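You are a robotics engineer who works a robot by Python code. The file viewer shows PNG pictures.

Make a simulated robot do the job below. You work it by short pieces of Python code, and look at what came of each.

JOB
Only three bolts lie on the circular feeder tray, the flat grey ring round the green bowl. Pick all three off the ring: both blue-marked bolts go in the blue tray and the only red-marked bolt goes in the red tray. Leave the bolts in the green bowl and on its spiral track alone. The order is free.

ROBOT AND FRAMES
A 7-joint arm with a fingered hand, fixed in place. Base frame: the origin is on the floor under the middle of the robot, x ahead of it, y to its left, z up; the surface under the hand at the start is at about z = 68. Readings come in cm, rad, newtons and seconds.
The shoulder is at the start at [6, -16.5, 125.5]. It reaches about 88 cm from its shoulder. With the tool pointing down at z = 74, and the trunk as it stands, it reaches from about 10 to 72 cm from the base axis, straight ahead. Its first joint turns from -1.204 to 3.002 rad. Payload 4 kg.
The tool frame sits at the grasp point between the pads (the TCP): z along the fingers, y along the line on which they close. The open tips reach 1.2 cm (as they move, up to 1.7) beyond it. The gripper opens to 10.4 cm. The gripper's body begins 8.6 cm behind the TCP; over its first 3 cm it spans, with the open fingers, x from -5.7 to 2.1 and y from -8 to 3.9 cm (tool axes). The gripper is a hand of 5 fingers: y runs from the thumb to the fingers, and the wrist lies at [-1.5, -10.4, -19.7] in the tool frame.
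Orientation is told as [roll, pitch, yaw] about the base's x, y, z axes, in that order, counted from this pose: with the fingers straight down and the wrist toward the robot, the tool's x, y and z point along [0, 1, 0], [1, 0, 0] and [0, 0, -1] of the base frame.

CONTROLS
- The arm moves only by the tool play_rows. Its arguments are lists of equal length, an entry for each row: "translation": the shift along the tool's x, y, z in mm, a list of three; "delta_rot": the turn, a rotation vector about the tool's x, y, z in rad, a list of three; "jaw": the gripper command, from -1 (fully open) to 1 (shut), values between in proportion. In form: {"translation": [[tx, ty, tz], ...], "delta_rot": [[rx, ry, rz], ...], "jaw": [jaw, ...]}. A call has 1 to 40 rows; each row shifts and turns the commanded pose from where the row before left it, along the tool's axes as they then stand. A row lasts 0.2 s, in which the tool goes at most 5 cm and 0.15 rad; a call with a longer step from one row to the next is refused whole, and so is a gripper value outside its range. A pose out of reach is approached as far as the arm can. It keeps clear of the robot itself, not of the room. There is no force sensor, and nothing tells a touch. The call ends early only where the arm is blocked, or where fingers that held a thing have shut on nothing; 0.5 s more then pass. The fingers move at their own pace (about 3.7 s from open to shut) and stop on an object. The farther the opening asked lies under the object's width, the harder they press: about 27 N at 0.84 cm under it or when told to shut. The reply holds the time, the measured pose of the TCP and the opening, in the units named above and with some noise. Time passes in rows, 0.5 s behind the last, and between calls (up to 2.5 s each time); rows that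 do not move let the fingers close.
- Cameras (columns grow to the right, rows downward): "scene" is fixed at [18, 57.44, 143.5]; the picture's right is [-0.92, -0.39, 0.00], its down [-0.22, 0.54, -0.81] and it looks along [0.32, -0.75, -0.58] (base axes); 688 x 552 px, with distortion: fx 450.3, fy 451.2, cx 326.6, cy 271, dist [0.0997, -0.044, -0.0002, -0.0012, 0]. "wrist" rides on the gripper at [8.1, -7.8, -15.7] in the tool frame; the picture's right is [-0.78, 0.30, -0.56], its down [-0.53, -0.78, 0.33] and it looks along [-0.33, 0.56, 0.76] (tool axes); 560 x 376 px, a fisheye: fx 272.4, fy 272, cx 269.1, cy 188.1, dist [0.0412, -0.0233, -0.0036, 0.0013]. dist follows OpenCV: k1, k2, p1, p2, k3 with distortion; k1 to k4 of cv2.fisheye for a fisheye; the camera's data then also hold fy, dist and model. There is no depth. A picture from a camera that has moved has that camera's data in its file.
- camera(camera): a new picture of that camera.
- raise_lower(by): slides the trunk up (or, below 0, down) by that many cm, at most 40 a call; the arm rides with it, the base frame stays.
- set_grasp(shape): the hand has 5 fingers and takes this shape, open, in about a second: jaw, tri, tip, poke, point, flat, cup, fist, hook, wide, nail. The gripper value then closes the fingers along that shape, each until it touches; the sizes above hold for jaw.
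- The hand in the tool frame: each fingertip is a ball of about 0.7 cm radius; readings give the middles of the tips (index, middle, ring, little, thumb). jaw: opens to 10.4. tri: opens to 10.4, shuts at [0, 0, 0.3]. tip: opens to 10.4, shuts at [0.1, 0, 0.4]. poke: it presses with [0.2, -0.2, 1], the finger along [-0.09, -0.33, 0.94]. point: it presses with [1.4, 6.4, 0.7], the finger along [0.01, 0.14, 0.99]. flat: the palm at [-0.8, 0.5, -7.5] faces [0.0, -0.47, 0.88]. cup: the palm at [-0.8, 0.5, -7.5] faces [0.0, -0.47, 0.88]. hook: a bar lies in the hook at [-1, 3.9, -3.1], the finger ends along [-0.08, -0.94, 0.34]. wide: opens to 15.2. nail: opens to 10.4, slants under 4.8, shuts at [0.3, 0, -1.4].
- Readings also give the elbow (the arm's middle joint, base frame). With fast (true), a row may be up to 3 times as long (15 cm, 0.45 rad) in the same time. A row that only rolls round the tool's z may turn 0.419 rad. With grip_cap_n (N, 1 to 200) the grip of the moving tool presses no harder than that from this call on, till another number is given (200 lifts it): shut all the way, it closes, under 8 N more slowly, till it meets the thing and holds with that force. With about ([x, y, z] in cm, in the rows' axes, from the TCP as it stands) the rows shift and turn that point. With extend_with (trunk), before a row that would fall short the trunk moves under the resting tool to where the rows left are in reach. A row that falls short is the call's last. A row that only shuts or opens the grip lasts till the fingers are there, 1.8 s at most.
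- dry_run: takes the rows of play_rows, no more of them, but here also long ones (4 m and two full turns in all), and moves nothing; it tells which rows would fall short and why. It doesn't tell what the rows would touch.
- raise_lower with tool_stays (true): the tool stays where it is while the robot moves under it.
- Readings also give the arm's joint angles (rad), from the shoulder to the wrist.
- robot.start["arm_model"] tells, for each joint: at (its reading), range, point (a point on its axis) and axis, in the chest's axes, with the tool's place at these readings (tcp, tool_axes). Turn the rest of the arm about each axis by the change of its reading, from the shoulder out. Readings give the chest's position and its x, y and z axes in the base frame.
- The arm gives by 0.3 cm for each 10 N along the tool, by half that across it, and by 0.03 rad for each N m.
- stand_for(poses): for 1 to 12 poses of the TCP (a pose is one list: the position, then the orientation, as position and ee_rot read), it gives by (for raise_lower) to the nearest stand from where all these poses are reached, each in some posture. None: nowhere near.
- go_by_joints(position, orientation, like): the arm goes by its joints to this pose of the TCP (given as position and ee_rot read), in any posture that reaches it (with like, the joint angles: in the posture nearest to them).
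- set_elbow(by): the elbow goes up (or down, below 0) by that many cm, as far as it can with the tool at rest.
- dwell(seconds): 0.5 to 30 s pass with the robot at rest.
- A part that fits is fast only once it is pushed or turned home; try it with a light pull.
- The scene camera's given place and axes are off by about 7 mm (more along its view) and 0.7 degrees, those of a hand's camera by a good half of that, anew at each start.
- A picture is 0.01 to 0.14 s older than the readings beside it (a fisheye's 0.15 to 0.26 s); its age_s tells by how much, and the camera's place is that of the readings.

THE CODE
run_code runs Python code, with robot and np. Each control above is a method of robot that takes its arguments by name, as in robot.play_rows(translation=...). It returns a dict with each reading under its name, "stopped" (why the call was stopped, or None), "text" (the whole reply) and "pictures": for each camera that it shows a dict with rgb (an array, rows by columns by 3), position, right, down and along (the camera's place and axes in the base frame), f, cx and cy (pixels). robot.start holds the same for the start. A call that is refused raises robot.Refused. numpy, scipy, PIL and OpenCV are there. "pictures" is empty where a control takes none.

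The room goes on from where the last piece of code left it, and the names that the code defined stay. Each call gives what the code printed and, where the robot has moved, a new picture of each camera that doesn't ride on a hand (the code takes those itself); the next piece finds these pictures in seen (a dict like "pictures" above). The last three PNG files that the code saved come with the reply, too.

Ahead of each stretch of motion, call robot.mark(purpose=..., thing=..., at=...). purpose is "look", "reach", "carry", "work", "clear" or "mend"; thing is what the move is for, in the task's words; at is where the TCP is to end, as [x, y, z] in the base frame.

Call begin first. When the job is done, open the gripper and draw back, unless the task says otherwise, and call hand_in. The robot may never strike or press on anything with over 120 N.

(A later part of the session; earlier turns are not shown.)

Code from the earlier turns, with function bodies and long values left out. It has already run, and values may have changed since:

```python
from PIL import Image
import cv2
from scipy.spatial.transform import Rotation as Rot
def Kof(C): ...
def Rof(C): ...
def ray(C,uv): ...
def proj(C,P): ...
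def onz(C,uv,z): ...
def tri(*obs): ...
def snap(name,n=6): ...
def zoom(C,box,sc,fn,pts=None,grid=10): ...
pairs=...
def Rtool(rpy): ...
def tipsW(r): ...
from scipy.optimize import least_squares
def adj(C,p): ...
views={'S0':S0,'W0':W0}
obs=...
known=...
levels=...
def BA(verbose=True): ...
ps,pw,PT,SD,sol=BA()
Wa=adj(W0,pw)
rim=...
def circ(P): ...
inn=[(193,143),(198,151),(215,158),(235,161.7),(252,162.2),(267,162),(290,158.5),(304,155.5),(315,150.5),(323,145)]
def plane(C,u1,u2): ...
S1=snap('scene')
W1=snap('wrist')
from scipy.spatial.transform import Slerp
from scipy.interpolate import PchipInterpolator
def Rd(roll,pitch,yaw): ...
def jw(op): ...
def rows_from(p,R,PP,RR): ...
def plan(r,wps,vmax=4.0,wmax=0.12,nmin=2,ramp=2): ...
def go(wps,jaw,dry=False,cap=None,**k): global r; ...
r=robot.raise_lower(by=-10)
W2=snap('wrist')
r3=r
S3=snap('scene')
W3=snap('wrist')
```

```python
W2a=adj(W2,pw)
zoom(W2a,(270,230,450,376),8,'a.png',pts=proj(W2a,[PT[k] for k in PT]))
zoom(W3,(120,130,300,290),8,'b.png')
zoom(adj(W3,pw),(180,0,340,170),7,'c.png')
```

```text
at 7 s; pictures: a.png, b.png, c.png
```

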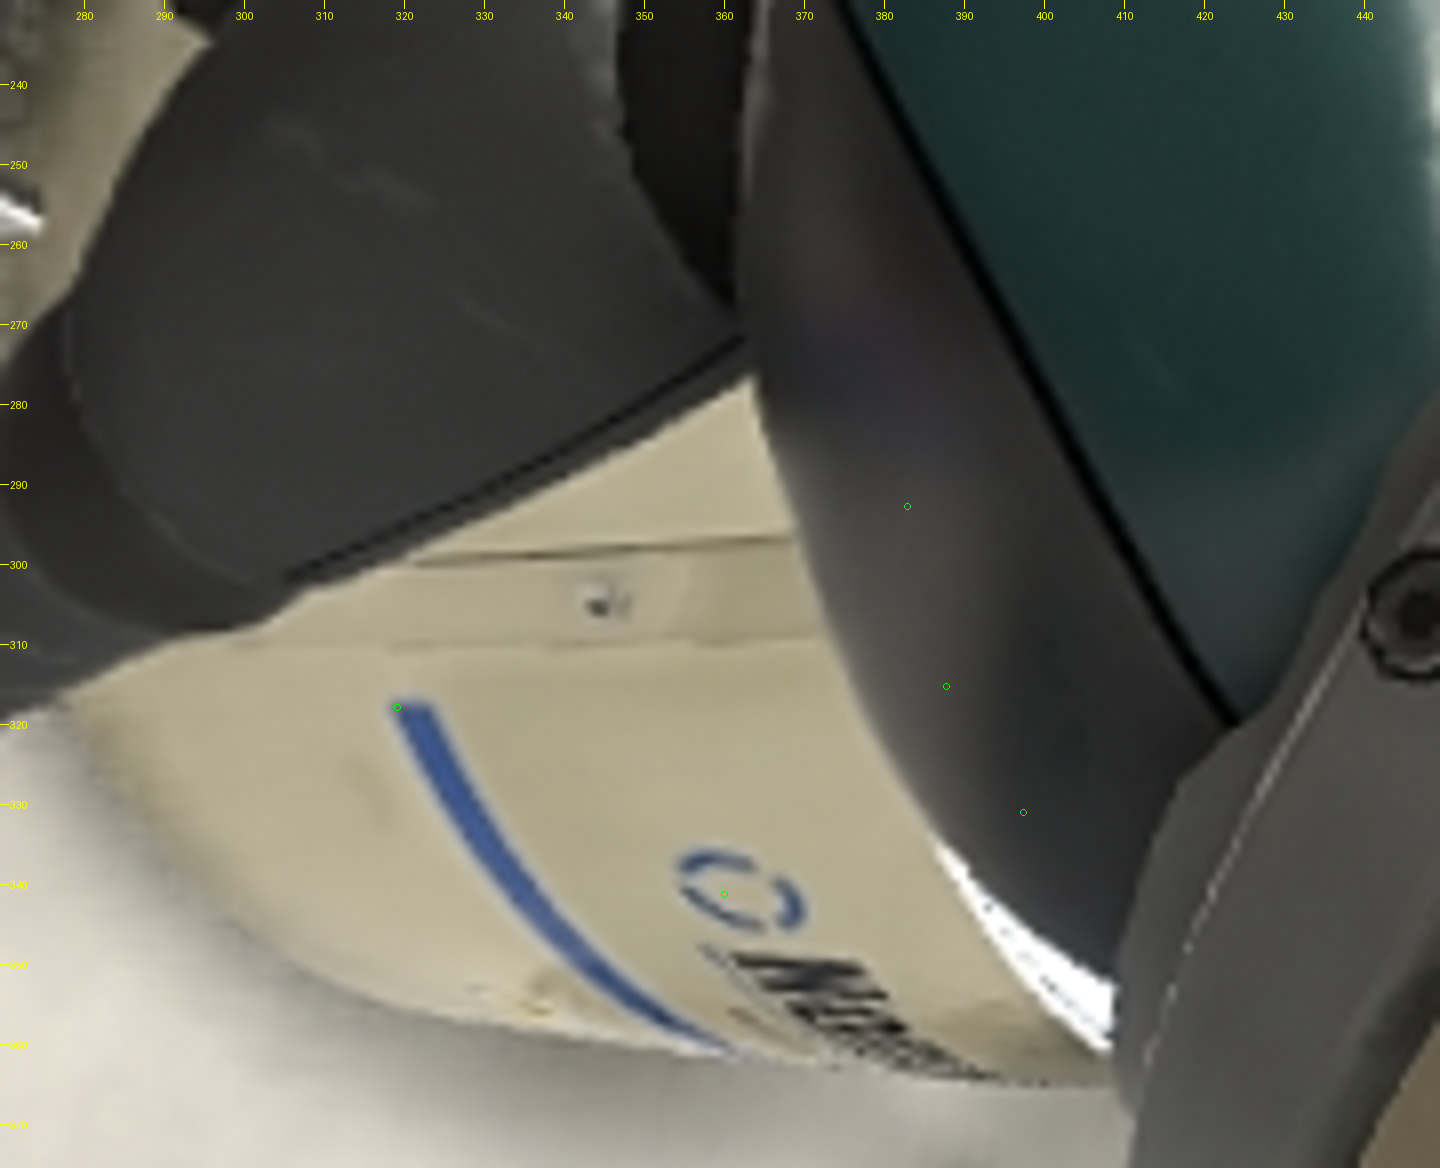

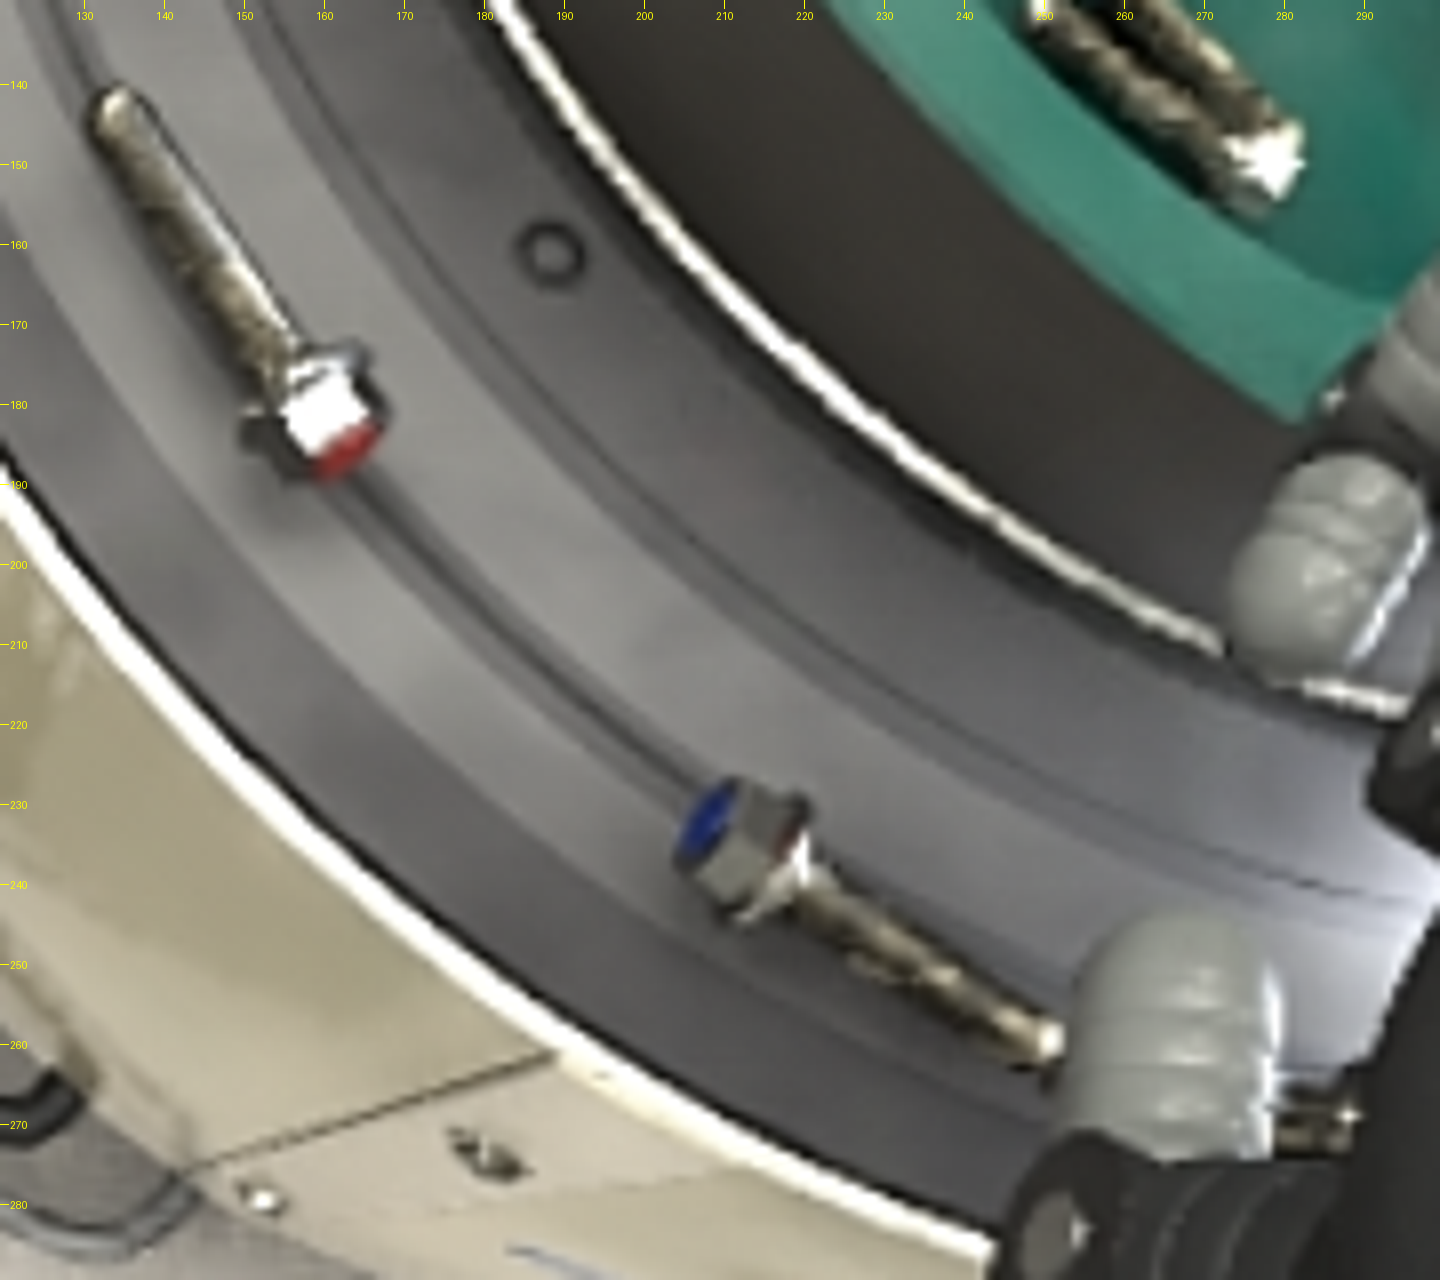

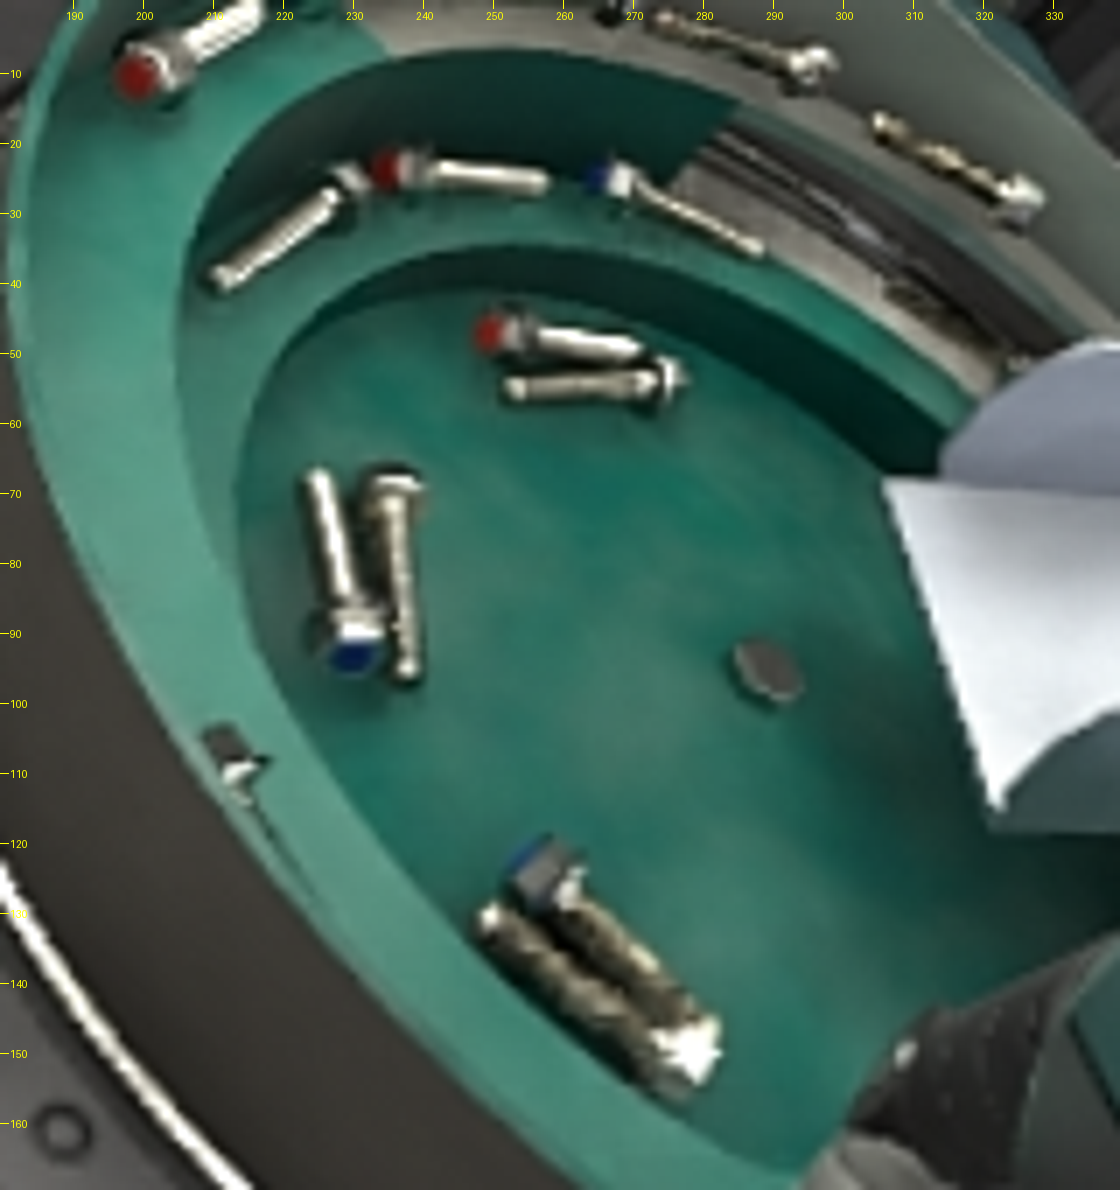

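```python
views.update(W2=W2,W3=W3)
obs=[o for o in obs if o[0]!='Bh']
obs+=[('Bh','S0',(284,165),.6),('Bh','W0',(341.2,296.2),.6),('Bh','W3',(212.3,235),.8),('tips','W3',(251.5,261),2.5),
('Bm','S0',(281.7,165.5),.7),('Bm','W0',(341,293.5),.6),('Bm','W3',(207.7,232.5),.6),
('Am','S0',(259.8,167.2),.6),('Am','W3',(162.6,186),.8),('Ah','S0',(257.7,166.6),.6),('Ah','W3',(159,181),.8),('At','S0',(240.5,168.2),.6),('At','W3',(133.3,142.5),.8),
('rivet','S0',(291.2,195.8),.5),('rivet','W0',(308.3,305.8),.8),('rivet','W2',(345.3,304.7),.8),('rivet','W3',(180.5,273.8),1),
('logo','W2',(362,340.6),.6),('stripe','W2',(320.8,317),.6),('stripe','W3',(184,285.5),1.5),
('hub','S0',(260.6,141.3),.6),('hub','W3',(289,95.3),.8),('ch1','S0',(255.5,126),.7),('ch1','W3',(305.7,68),.7),('ch2','S0',(278,131),.8),('ch2','W3',(321.5,115.5),.8),
('tb1','S0',(240.7,107.5),.6),('tb1','W3',(325,28),.8),('tb2','S0',(222.2,112.5),.6),('tb2','W3',(295,9),.8),('tb3','S0',(222,129.5),.6),('tb3','W3',(267.5,25.5),.8)]
# track pedestal/box features into W2
def refine(Ca,uv,Cb,P,half=7,sr=4):
    # warp the patch as if on a level plane, then match
    g=np.arange(-half-sr,half+sr+1); ub=proj(Cb,P)[0]
    B=cv2.getRectSubPix(cv2.cvtColor(Cb['rgb'],cv2.COLOR_RGB2GRAY).astype(np.float32),(len(g),len(g)),tuple(map(float,ub)))
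    h=np.arange(-half,half+1); G=np.array([[proj(Ca,onz(Cb,ub+[x,y],P[2]))[0] for x in h] for y in h]); G+=np.array(uv)-G[half,half]
    A=cv2.remap(cv2.cvtColor(Ca['rgb'],cv2.COLOR_RGB2GRAY).astype(np.float32),G[...,0].astype(np.float32),G[...,1].astype(np.float32),cv2.INTER_LINEAR)
    M=cv2.matchTemplate(B,A,cv2.TM_CCOEFF_NORMED); M2=cv2.resize(M,None,fx=10,fy=10,interpolation=cv2.INTER_CUBIC); j,i=np.unravel_index(M2.argmax(),M2.shape)
    return ub+[(i+.5)/10-.5-sr,(j+.5)/10-.5-sr],M2.max()
for k in ['hole','hole2','g1','g3','g4','box1','box3','scr','b1','b4','b2','spot']:
    u,sc=refine(Wa,pairs[k][1],W2a,PT[k]); print(k,u.round(1),(u-proj(W2a,PT[k])[0]).round(1),round(float(sc),2))
    if sc>.85: obs.append((k,'W2',tuple(u),.6))
T3=tipsW(r3)
known+=[(T3[0],'W3',(283,204.5),2),(T3[4],'W3',(266.5,254.5),2),(T3[0],'S0',(285.7,133.7),1),(T3[4],'S0',(291.3,138),1)]
levels.append(['Ah','Bh'])
ps,pw,PT,SD,sol=BA()
for k in ['Am','Ah','At','Bm','Bh','tips','Ch','hub','spot','b1','b3','r1','r4']: print(k,PT[k].round(2),SD[k].round(2))
V={k:adj(C,ps if k[0]=='S' else pw) for k,C in views.items()}
for k,v,uv,s in obs:
    e=proj(V[v],PT[k])[0]-uv
    if np.abs(e).max()>1: print(k,v,e.round(1))
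for Q,v,uv,s in known: print(v,(proj(V[v],Q)[0]-uv).round(1))
```

```text
hole [280.  130.5] [ 0.8 -1.7] 1.0
hole2 [213.7  81.5] [-0.2 -2. ] 1.0
g1 [202.6 246.1] [ 0.6 -1.2] 1.0
g3 [203.2 306.7] [0.6 0.4] 1.0
g4 [223.4 258. ] [ 0.9 -0.4] 1.0
box1 [195.2 336.9] [-1.7 -0.6] 0.9
box3 [236.2 241.1] [ 1.2 -1.6] 0.98
scr [214.7 200.8] [ 0.3 -2.2] 0.94
b1 [126.2 311.4] [0.2 0.1] 1.0
b4 [ 70.5 272.8] [-0.5  0.1] 1.0
b2 [103.4 353.4] [-0.3  0.6] 1.0
spot [ 80.6 358.4] [0.5 1.2] 0.98
cost 30.70318164447337 235 
scene [-0.0224  0.0219  2.1014  0.0041  0.0037  0.013 ] 
wrist [ 6.180e-02  2.796e-01  2.933e-01 -1.000e-04 -5.000e-03  3.500e-03] 
sd [0.2765 0.2751 0.4225 0.0025 0.0027 0.0035 0.0835 0.0821 0.1519 0.0023
 0.0027 0.0028]
Am [ 74.19 -35.99  98.78] [0.13 0.15 0.24]
Ah [ 74.62 -35.74  98.93] [0.12 0.15 0.21]
At [ 78.62 -34.36  98.43] [0.16 0.16 0.24]
Bm [ 69.54 -38.65  98.95] [0.09 0.15 0.23]
Bh [ 69.2  -39.01  98.89] [0.1  0.15 0.2 ]
tips [ 65.95 -42.08  98.47] [0.15 0.3  0.27]
Ch [ 63.76 -45.37  98.92] [0.16 0.35 0.25]
hub [ 85.8  -57.47  96.68] [0.43 0.64 0.45]
spot [38.99 -2.15 67.92] [0.21 0.16 0.34]
b1 [52.21 -6.39 71.24] [0.17 0.15 0.33]
b3 [43.75  6.82 71.22] [0.21 0.18 0.34]
r1 [54.1  11.03 71.19] [0.22 0.19 0.34]
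r4 [53.64 23.7  71.17] [0.24 0.22 0.34]
scr S0 [-1.5 -0.2]
S0 [0.3 2. ]
S0 [0.2 0.7]
S0 [-0.6  1. ]
W0 [1.1 1.6]
W0 [2.  0.3]
W0 [ 4.4 -1. ]
W3 [-0.5  0.1]
W3 [ 0.7 -0.1]
S0 [-0.2  0.2]
S0 [-0.1  0.4]
at 7 s; pictures: none, as the robot has not moved
```

```python
Sa=V['S0'];Wa=V['W0'];W3a=V['W3']
def fitc(sets,x0):
    def f(x):
        return np.concatenate([[np.linalg.norm(onz(C,u,x[3])[:2]-x[:2])-x[2] for u in U] for C,U in sets])
    s=least_squares(f,x0);return s.x.round(2),s.fun.round(2)
rimW=[(120,190),(135,210),(160,238),(190,261),(220,276.5),(243,285.5),(85,100),(83.5,80),(88,48)]
print('rim',fitc([(Sa,rim),(W3a,rimW),(Wa,[(328,295),(332,310),(341.5,330),(351,344),(365,357)])],[85,-57,27,98]))
innW=[(182,131),(195,150),(210,168),(230,186),(250,199),(271,210),(293,218)]
print('inner',fitc([(Sa,inn),(W3a,innW),(Wa,[(353.7,283),(358,296),(365,310),(375,322)])],[85,-57,19,98]))
topW=[(222.5,130),(240,149),(260,167),(281,182),(205,105),(190,78),(183,55)]
print('top',fitc([(Sa,[(220,140.5),(240,144.5),(260,145.5),(280,144.3),(300,141)]),(W3a,topW)],[85,-57,18,102]))
Bt=onz(W3a,(251,260.7),98.47);Bm=PT['Bm'];d=(Bt-Bm)[:2];print(Bt,np.linalg.norm(d));d/=np.linalg.norm(d)
print(np.degrees(np.arctan2(d[1],d[0]))+90,Bm[:2]+2.1*d, onz(W3a,(226,244.5),98.72))
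```

```text
rim (array([ 85.44, -57.53,  27.21,  98.03]), array([ 0.01,  0.27, -0.01, -0.03, -0.26,  0.03,  0.07, -0.03, -0.14,
        0.02,  0.15,  0.02, -0.09, -0.02, -0.  ,  0.13,  0.11, -0.04,
       -0.11, -0.09, -0.04, -0.01,  0.02,  0.19,  0.04, -0.04, -0.17]))
inner (array([ 85.72, -57.54,  19.15,  97.93]), array([-0.05,  0.1 , -0.07,  0.04, -0.18,  0.05, -0.15,  0.28,  0.05,
        0.04, -0.01,  0.03,  0.11,  0.11, -0.01, -0.06, -0.08, -0.03,
        0.01, -0.02, -0.17]))
top (array([ 84.33, -57.77,  18.01, 102.04]), array([-0.49, -0.13,  0.07,  0.16,  0.35,  0.02, -0.13, -0.27, -0.45,
        0.1 ,  0.33,  0.43]))
[ 66.08423144 -42.0350911   98.47      ] 4.839522975490973
-45.64248854967505 [ 68.04296661 -40.1197993 ] [ 68.14973212 -40.04457604  98.72      ]
at 7 s; pictures: none, as the robot has not moved
```

```python
RB=Rd(0,0,-45.5)
robot.mark(purpose='reach',thing='blue-marked bolt on the ring',at=[67.9,-40.27,97.3])
go([([67.9,-40.27,97.75],RB)],jw(1.9),vmax=1.5)
def look(box=(200,150,360,320),extra=[],sbox=(230,90,350,190)):
    S=snap('scene',4);W=snap('wrist',4)
    zoom(adj(S,ps),sbox,9,'a.png',pts=proj(adj(S,ps),tipsW(r)[[0,4]]))
    zoom(adj(W,pw),box,6,'b.png',pts=proj(adj(W,pw),list(tipsW(r)[[0,4]])+list(extra)))
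    return S,W
r4=r;S4,W4=look(extra=[Bm,PT['Bh'],Bt])
```

```text
7 rows
time_s: 8.7
position: [68.1, -40.42, 97.7]
ee_rot: [0.003, -0.002, -0.798]
opening: 1.82
shape: nail
fingertips: [[0.28, 1.69, -1.28], [-0.9, -0.35, -4.74], [-2.5, -0.74, -5.45], [-3.58, -0.85, -6.16], [0.19, -1.68, -1.48]]
joint angles: [1.438, 0.894, -1.267, 1.244, -2.299, 1.436, -2.025]
elbow: [28.49, -42.09, 112.86]
joints allow a turn about the tool's z of: [1.047, -0.698]
trunk travel left (down, up): [-65.0, 26.0]
chest position: [0.38, -0.49, 115.34]
chest axes: [[1.0, 0.0, -0.003], [0.0, 1.0, 0.0035], [0.003, -0.0035, 1.0]]
at 9 s; pictures: scene, a.png, b.png
```

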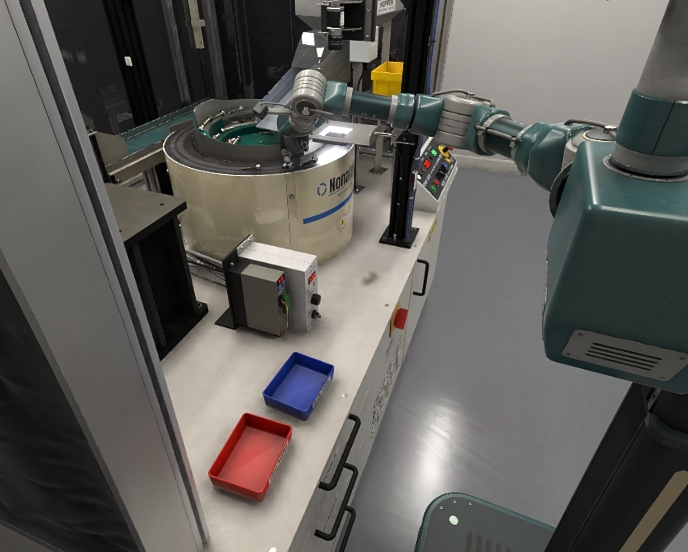

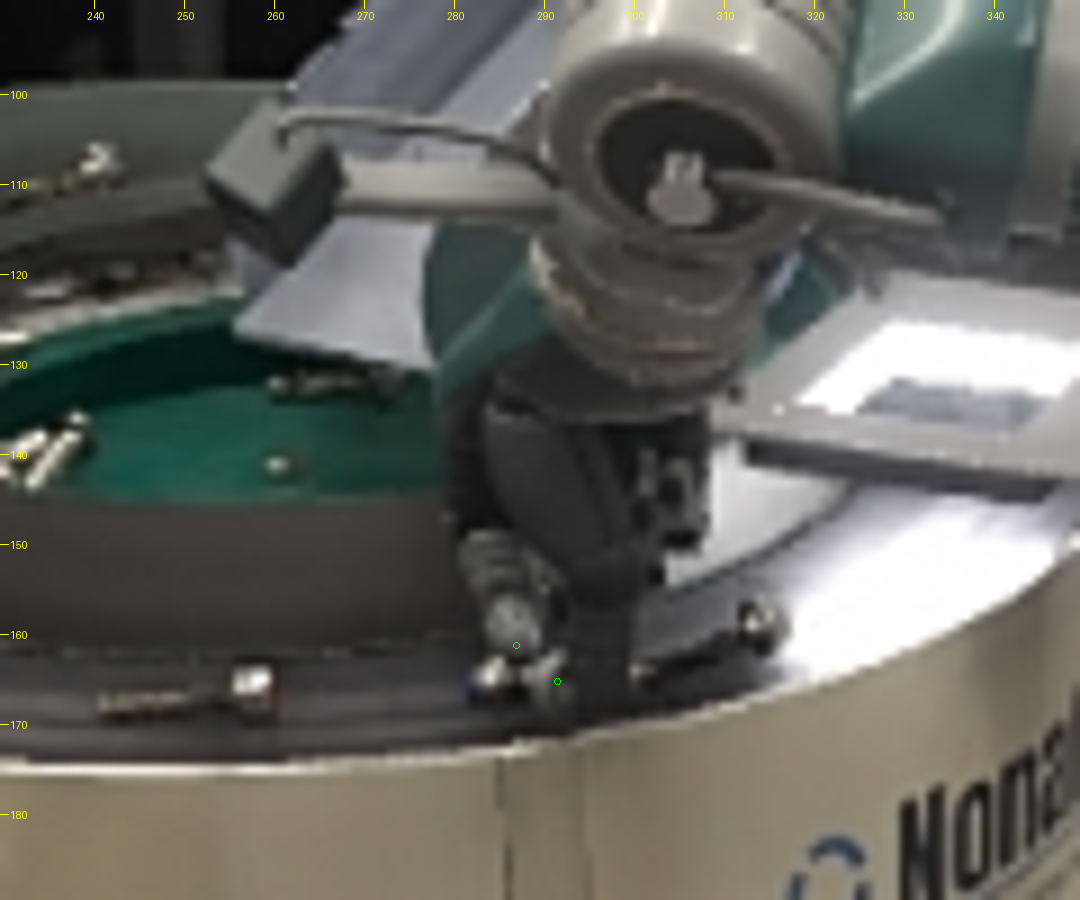

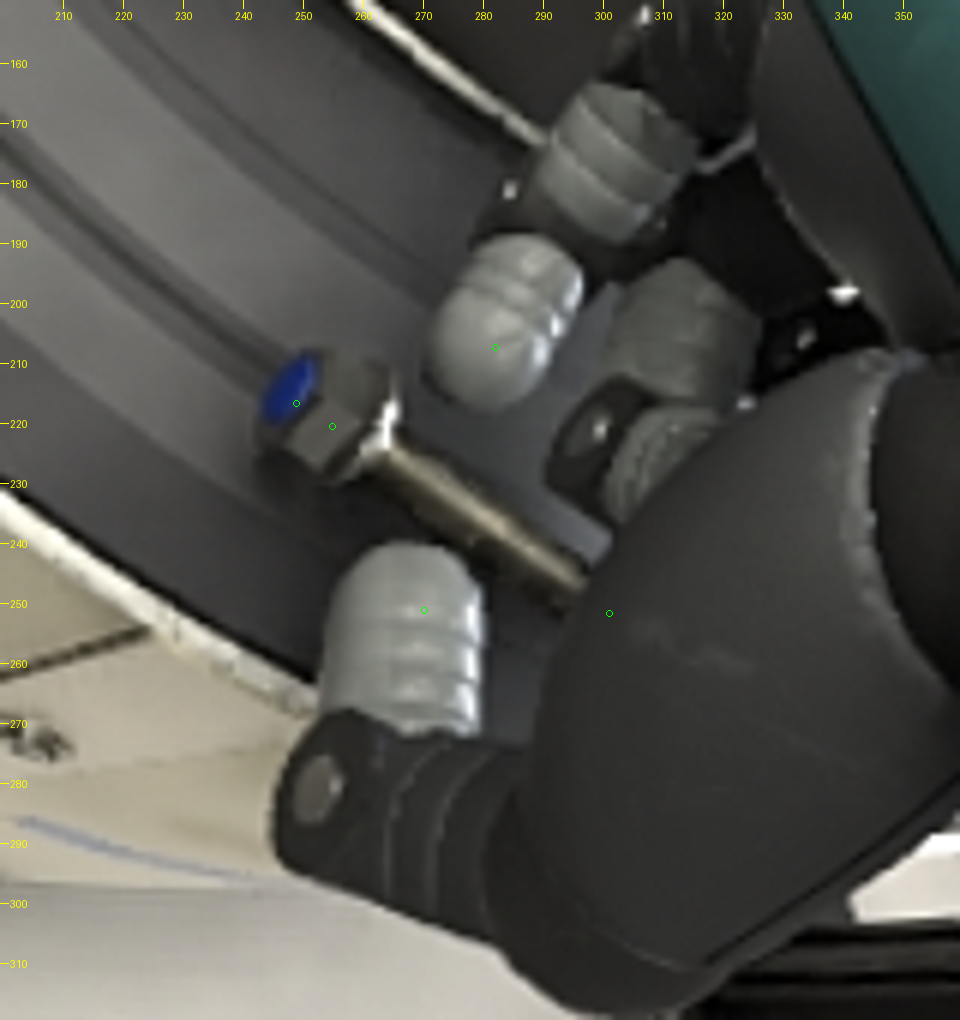

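```python
r=robot.play_rows(translation=[[0,-0.3,3],[0,-0.3,2]],delta_rot=[[0,0,0]]*2,jaw=[jw(1.9)]*2);print(r['position'],r['ee_rot'],r['opening'],r['fingertips'])
r=robot.play_rows(translation=[[0,0,0]]*2,delta_rot=[[0,0,0]]*2,jaw=[1,1],grip_cap_n=5);print(r['text'])
r5=r;S5,W5=look(extra=[Bm,PT['Bh'],Bt])
```

```text
[68.05, -40.24, 97.3] [0.003, -0.004, -0.798] 1.82 [[0.28, 1.69, -1.28], [-0.9, -0.35, -4.74], [-2.5, -0.74, -5.45], [-3.58, -0.85, -6.16], [0.19, -1.68, -1.48]]
time_s: 11.0
position: [68.05, -40.22, 97.27]
ee_rot: [0.003, -0.002, -0.798]
opening: 0.36
shape: nail
fingertips: [[0.44, 0.67, -1.42], [-0.85, -0.44, -5.25], [-2.5, -0.72, -6.02], [-3.63, -0.69, -6.77], [0.34, -1.18, -1.58]]
joint angles: [1.431, 0.895, -1.269, 1.25, -2.302, 1.431, -2.018]
elbow: [28.65, -41.96, 112.66]
joints allow a turn about the tool's z of: [1.047, -0.698]
trunk travel left (down, up): [-65.0, 26.0]
chest position: [0.39, -0.49, 115.34]
chest axes: [[1.0, 0.0, -0.003], [0.0, 1.0, 0.0035], [0.003, -0.0035, 1.0]]
at 11 s; pictures: scene, a.png, b.png
```

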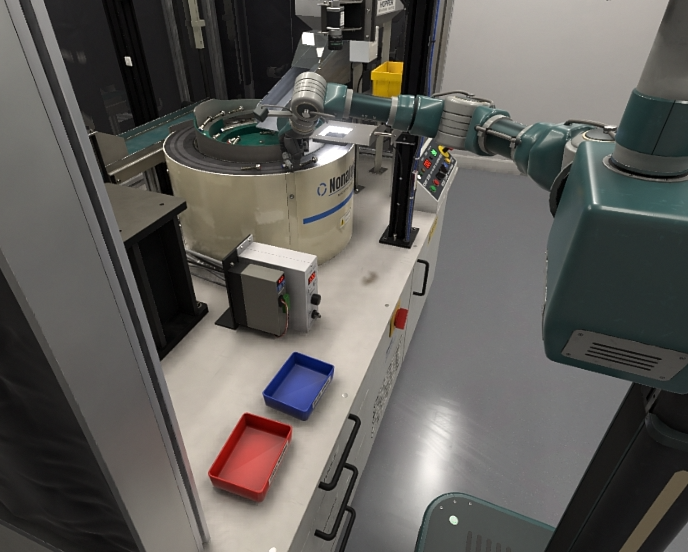

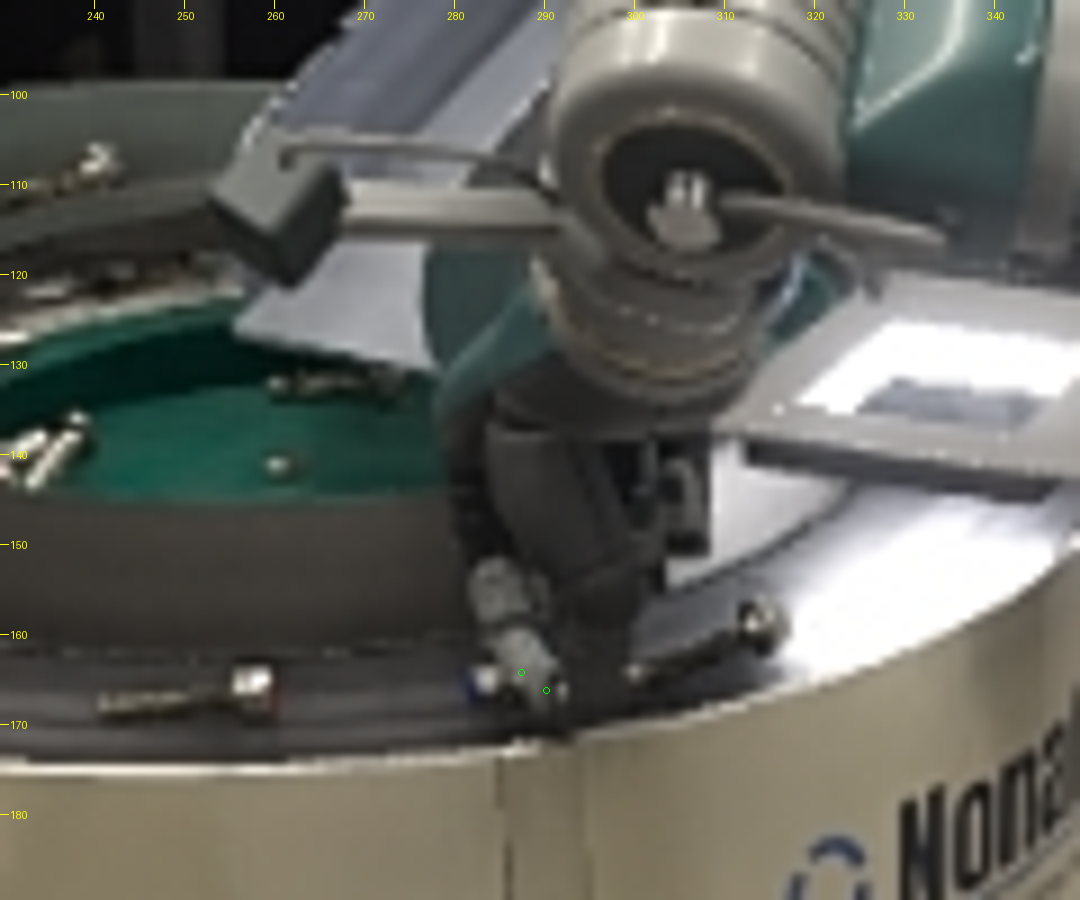

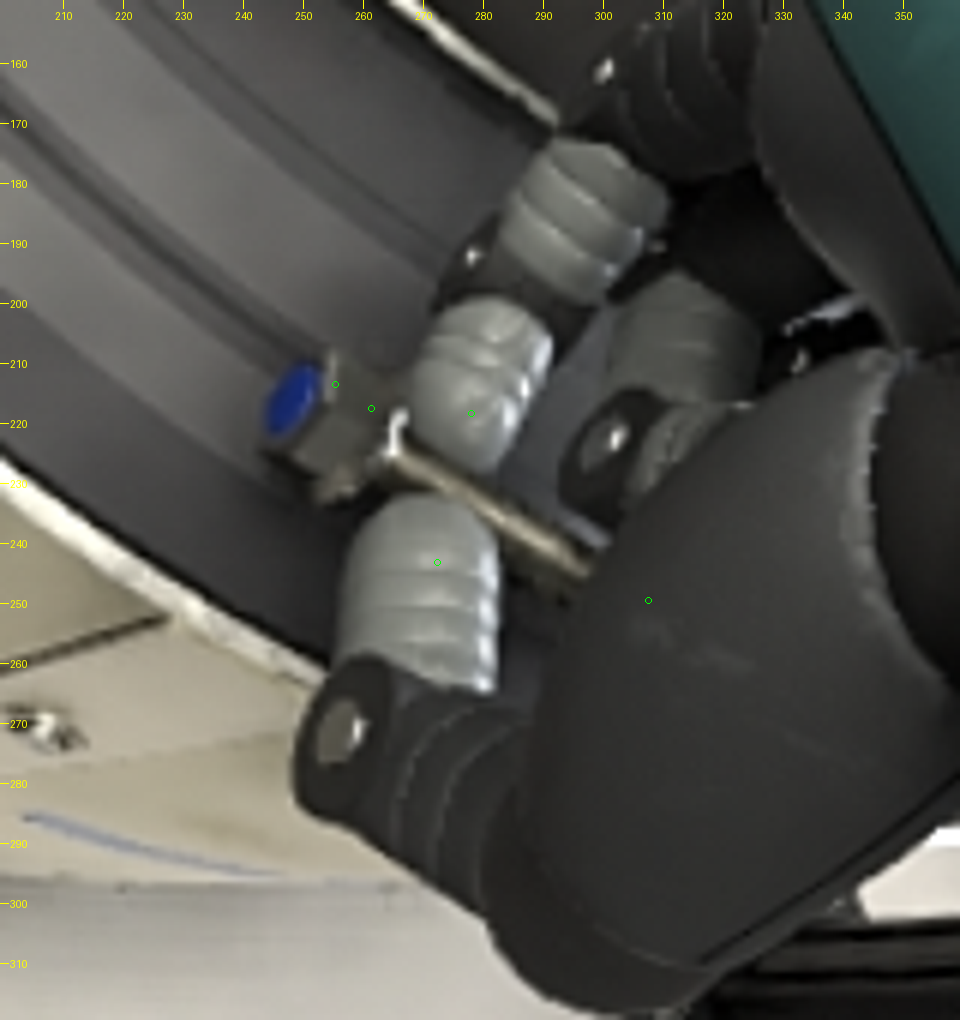

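```python
robot.mark(purpose='carry',thing='blue-marked bolt to the blue tray',at=[48,2,69])
r=robot.play_rows(translation=[[0,0,-6],[0,0,-8],[0,0,-8],[0,0,-8],[0,0,-8]],delta_rot=[[0,0,0]]*5,jaw=[1]*5);print(r['text'])
r6=r;S6,W6=look(extra=[Bm,PT['Bh'],Bt,PT['Ch']])
```

```text
time_s: 12.5
position: [67.91, -40.38, 101.03]
ee_rot: [0.003, -0.002, -0.798]
opening: 0.36
shape: nail
fingertips: [[0.44, 0.67, -1.42], [-0.78, -0.34, -5.67], [-2.47, -0.46, -6.37], [-3.7, -0.54, -6.92], [0.34, -1.18, -1.58]]
joint angles: [1.492, 0.89, -1.255, 1.239, -2.283, 1.489, -2.058]
elbow: [29.05, -41.75, 114.27]
joints allow a turn about the tool's z of: [1.047, -0.698]
trunk travel left (down, up): [-65.0, 26.0]
chest position: [0.39, -0.49, 115.34]
chest axes: [[1.0, 0.0, -0.003], [0.0, 1.0, 0.0035], [0.003, -0.0035, 1.0]]
at 13 s; pictures: scene, a.png, b.png
```

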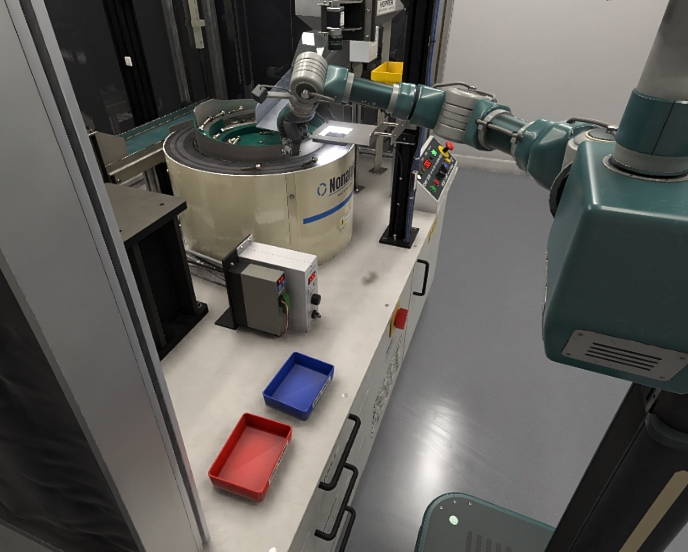

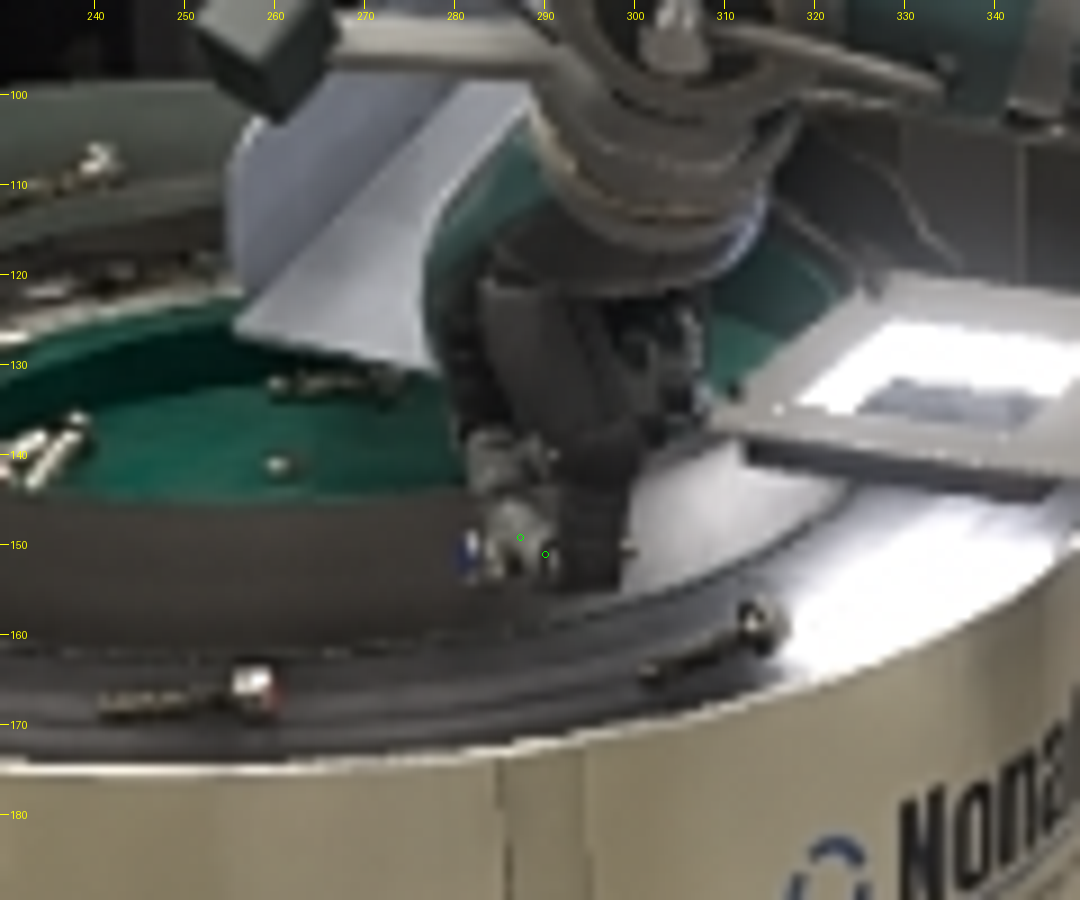

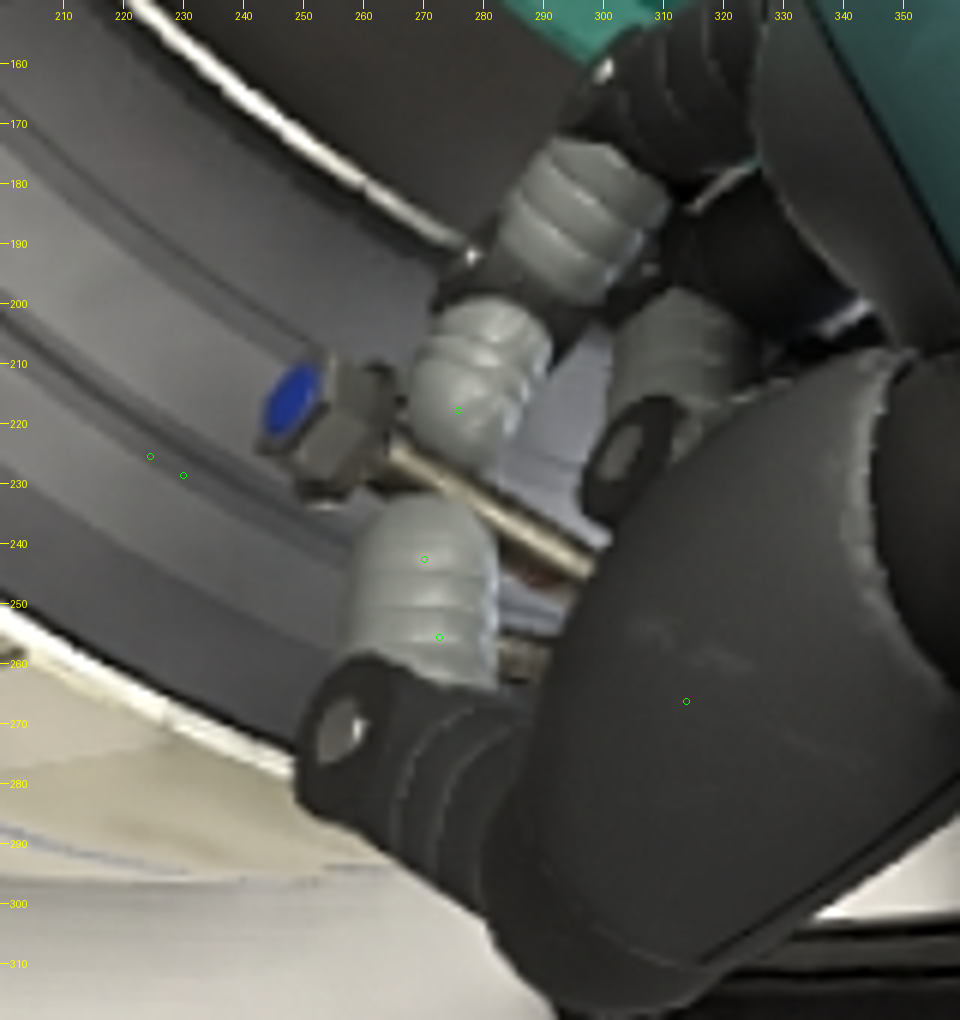

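```python
W6a=adj(W6,pw);Rt=Rtool(r['ee_rot']);p=np.array(r['position'])
for n,u,x in [('thumbIP',(256,271),1.1),('DIP',(278,192),1.2),('PIP',(300,161),1.3),('Bm',(247.7,216),2.3)]:
    o,d=ray(W6a,u);o=Rt.T@(o-p);d=Rt.T@d;print(n,(o+d*(x-o[0])/d[0]).round(2))
print([PT[k].round(1) for k in('b1','b2','b3','b4','r1','r2','r4')])
RT=Rd(0,0,-40)
wpsB=[([65.5,-36.5,102.5],RB,2.5),([55,-16,97],Rd(0,0,-43)),([49.5,-1.5,84],RT),([49.0,1.2,74],RT,3.5)]
print(go(wpsB,1,dry=True,vmax=4.4).round(1))
```

```text
thumbIP [ 1.1  -3.55 -2.49]
DIP [ 1.2   2.11 -1.99]
PIP [ 1.3   3.87 -3.76]
Bm [ 2.3  -0.25 -1.32]
[array([52.2, -6.4, 71.2]), array([42.8, -5.7, 71.3]), array([43.7,  6.8, 71.2]), array([53.3,  6. , 71.2]), array([54.1, 11. , 71.2]), array([44.7, 10.7, 71.3]), array([53.6, 23.7, 71.2])]
17 every row is in reach
fingertips at the last pose, as now bent (base frame): [[49.7, 1.0, 75.3], [48.2, 0.7, 79.6], [46.9, -0.4, 80.3], [46.1, -1.3, 80.9], [48.2, 2.1, 75.5]]
[[ 67.5 -39.8 101.4]
 [ 66.8 -38.6 102.1]
 [ 65.4 -36.3 102.5]
 [ 63.7 -33.3 102.2]
 [ 61.7 -29.6 101.5]
 [ 59.5 -25.4 100.4]
 [ 57.4 -21.2  99. ]
 [ 55.6 -17.3  97.6]
 [ 54.1 -13.8  95.9]
 [ 52.5 -10.   93.4]
 [ 51.2  -6.5  90.4]
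 [ 50.1  -3.5  87.2]
 [ 49.5  -1.5  84. ]
 [ 49.2  -0.2  80.9]
 [ 49.1   0.8  77.5]
 [ 49.    1.1  75.2]
 [ 49.    1.2  74. ]]
at 13 s; pictures: scene
```

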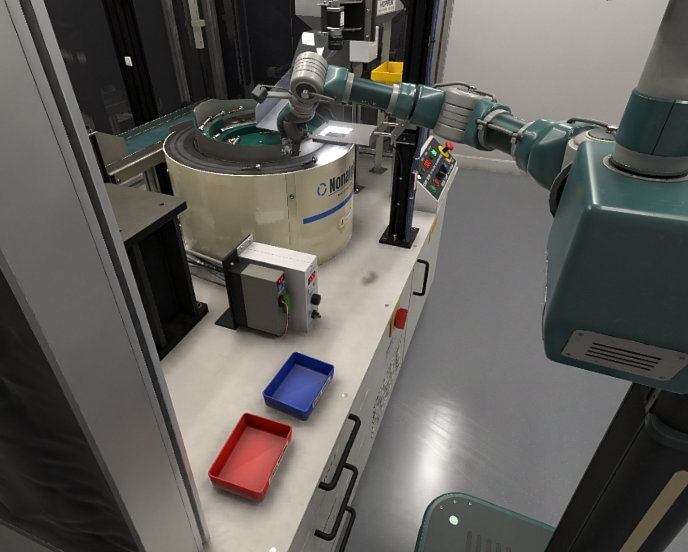

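```python
robot.mark(purpose='carry',thing='blue-marked bolt to the blue tray',at=[48.3,1.2,68.2])
wpsB=[([65.5,-36.5,102.5],RB,2.5),([55,-16,97],RB),([49.0,-1.5,84],RB),([48.3,1.2,73],RB,3.5)]
go(wpsB,1,vmax=4.2)
r7=r;S7,W7=look(box=(140,90,380,340),sbox=(230,310,360,430),extra=[PT[k] for k in('b1','b2','b3','b4')])
```

```text
18 rows
time_s: 17.1
position: [48.05, 1.02, 73.05]
ee_rot: [-0.002, 0.0, -0.789]
opening: 0.32
shape: nail
fingertips: [[0.44, 0.67, -1.42], [-0.78, -0.34, -5.67], [-2.47, -0.46, -6.37], [-3.7, -0.54, -6.92], [0.34, -1.18, -1.58]]
joint angles: [1.319, 0.202, -1.981, 1.684, -2.321, 1.655, -0.677]
elbow: [38.51, -21.58, 106.31]
joints allow a turn about the tool's z of: [4.712, -2.094]
trunk travel left (down, up): [-65.0, 26.0]
chest position: [0.26, -0.17, 115.52]
chest axes: [[1.0, 0.0, -0.0028], [0.0, 1.0, 0.0012], [0.0028, -0.0012, 1.0]]
at 17 s; pictures: scene, a.png, b.png
```

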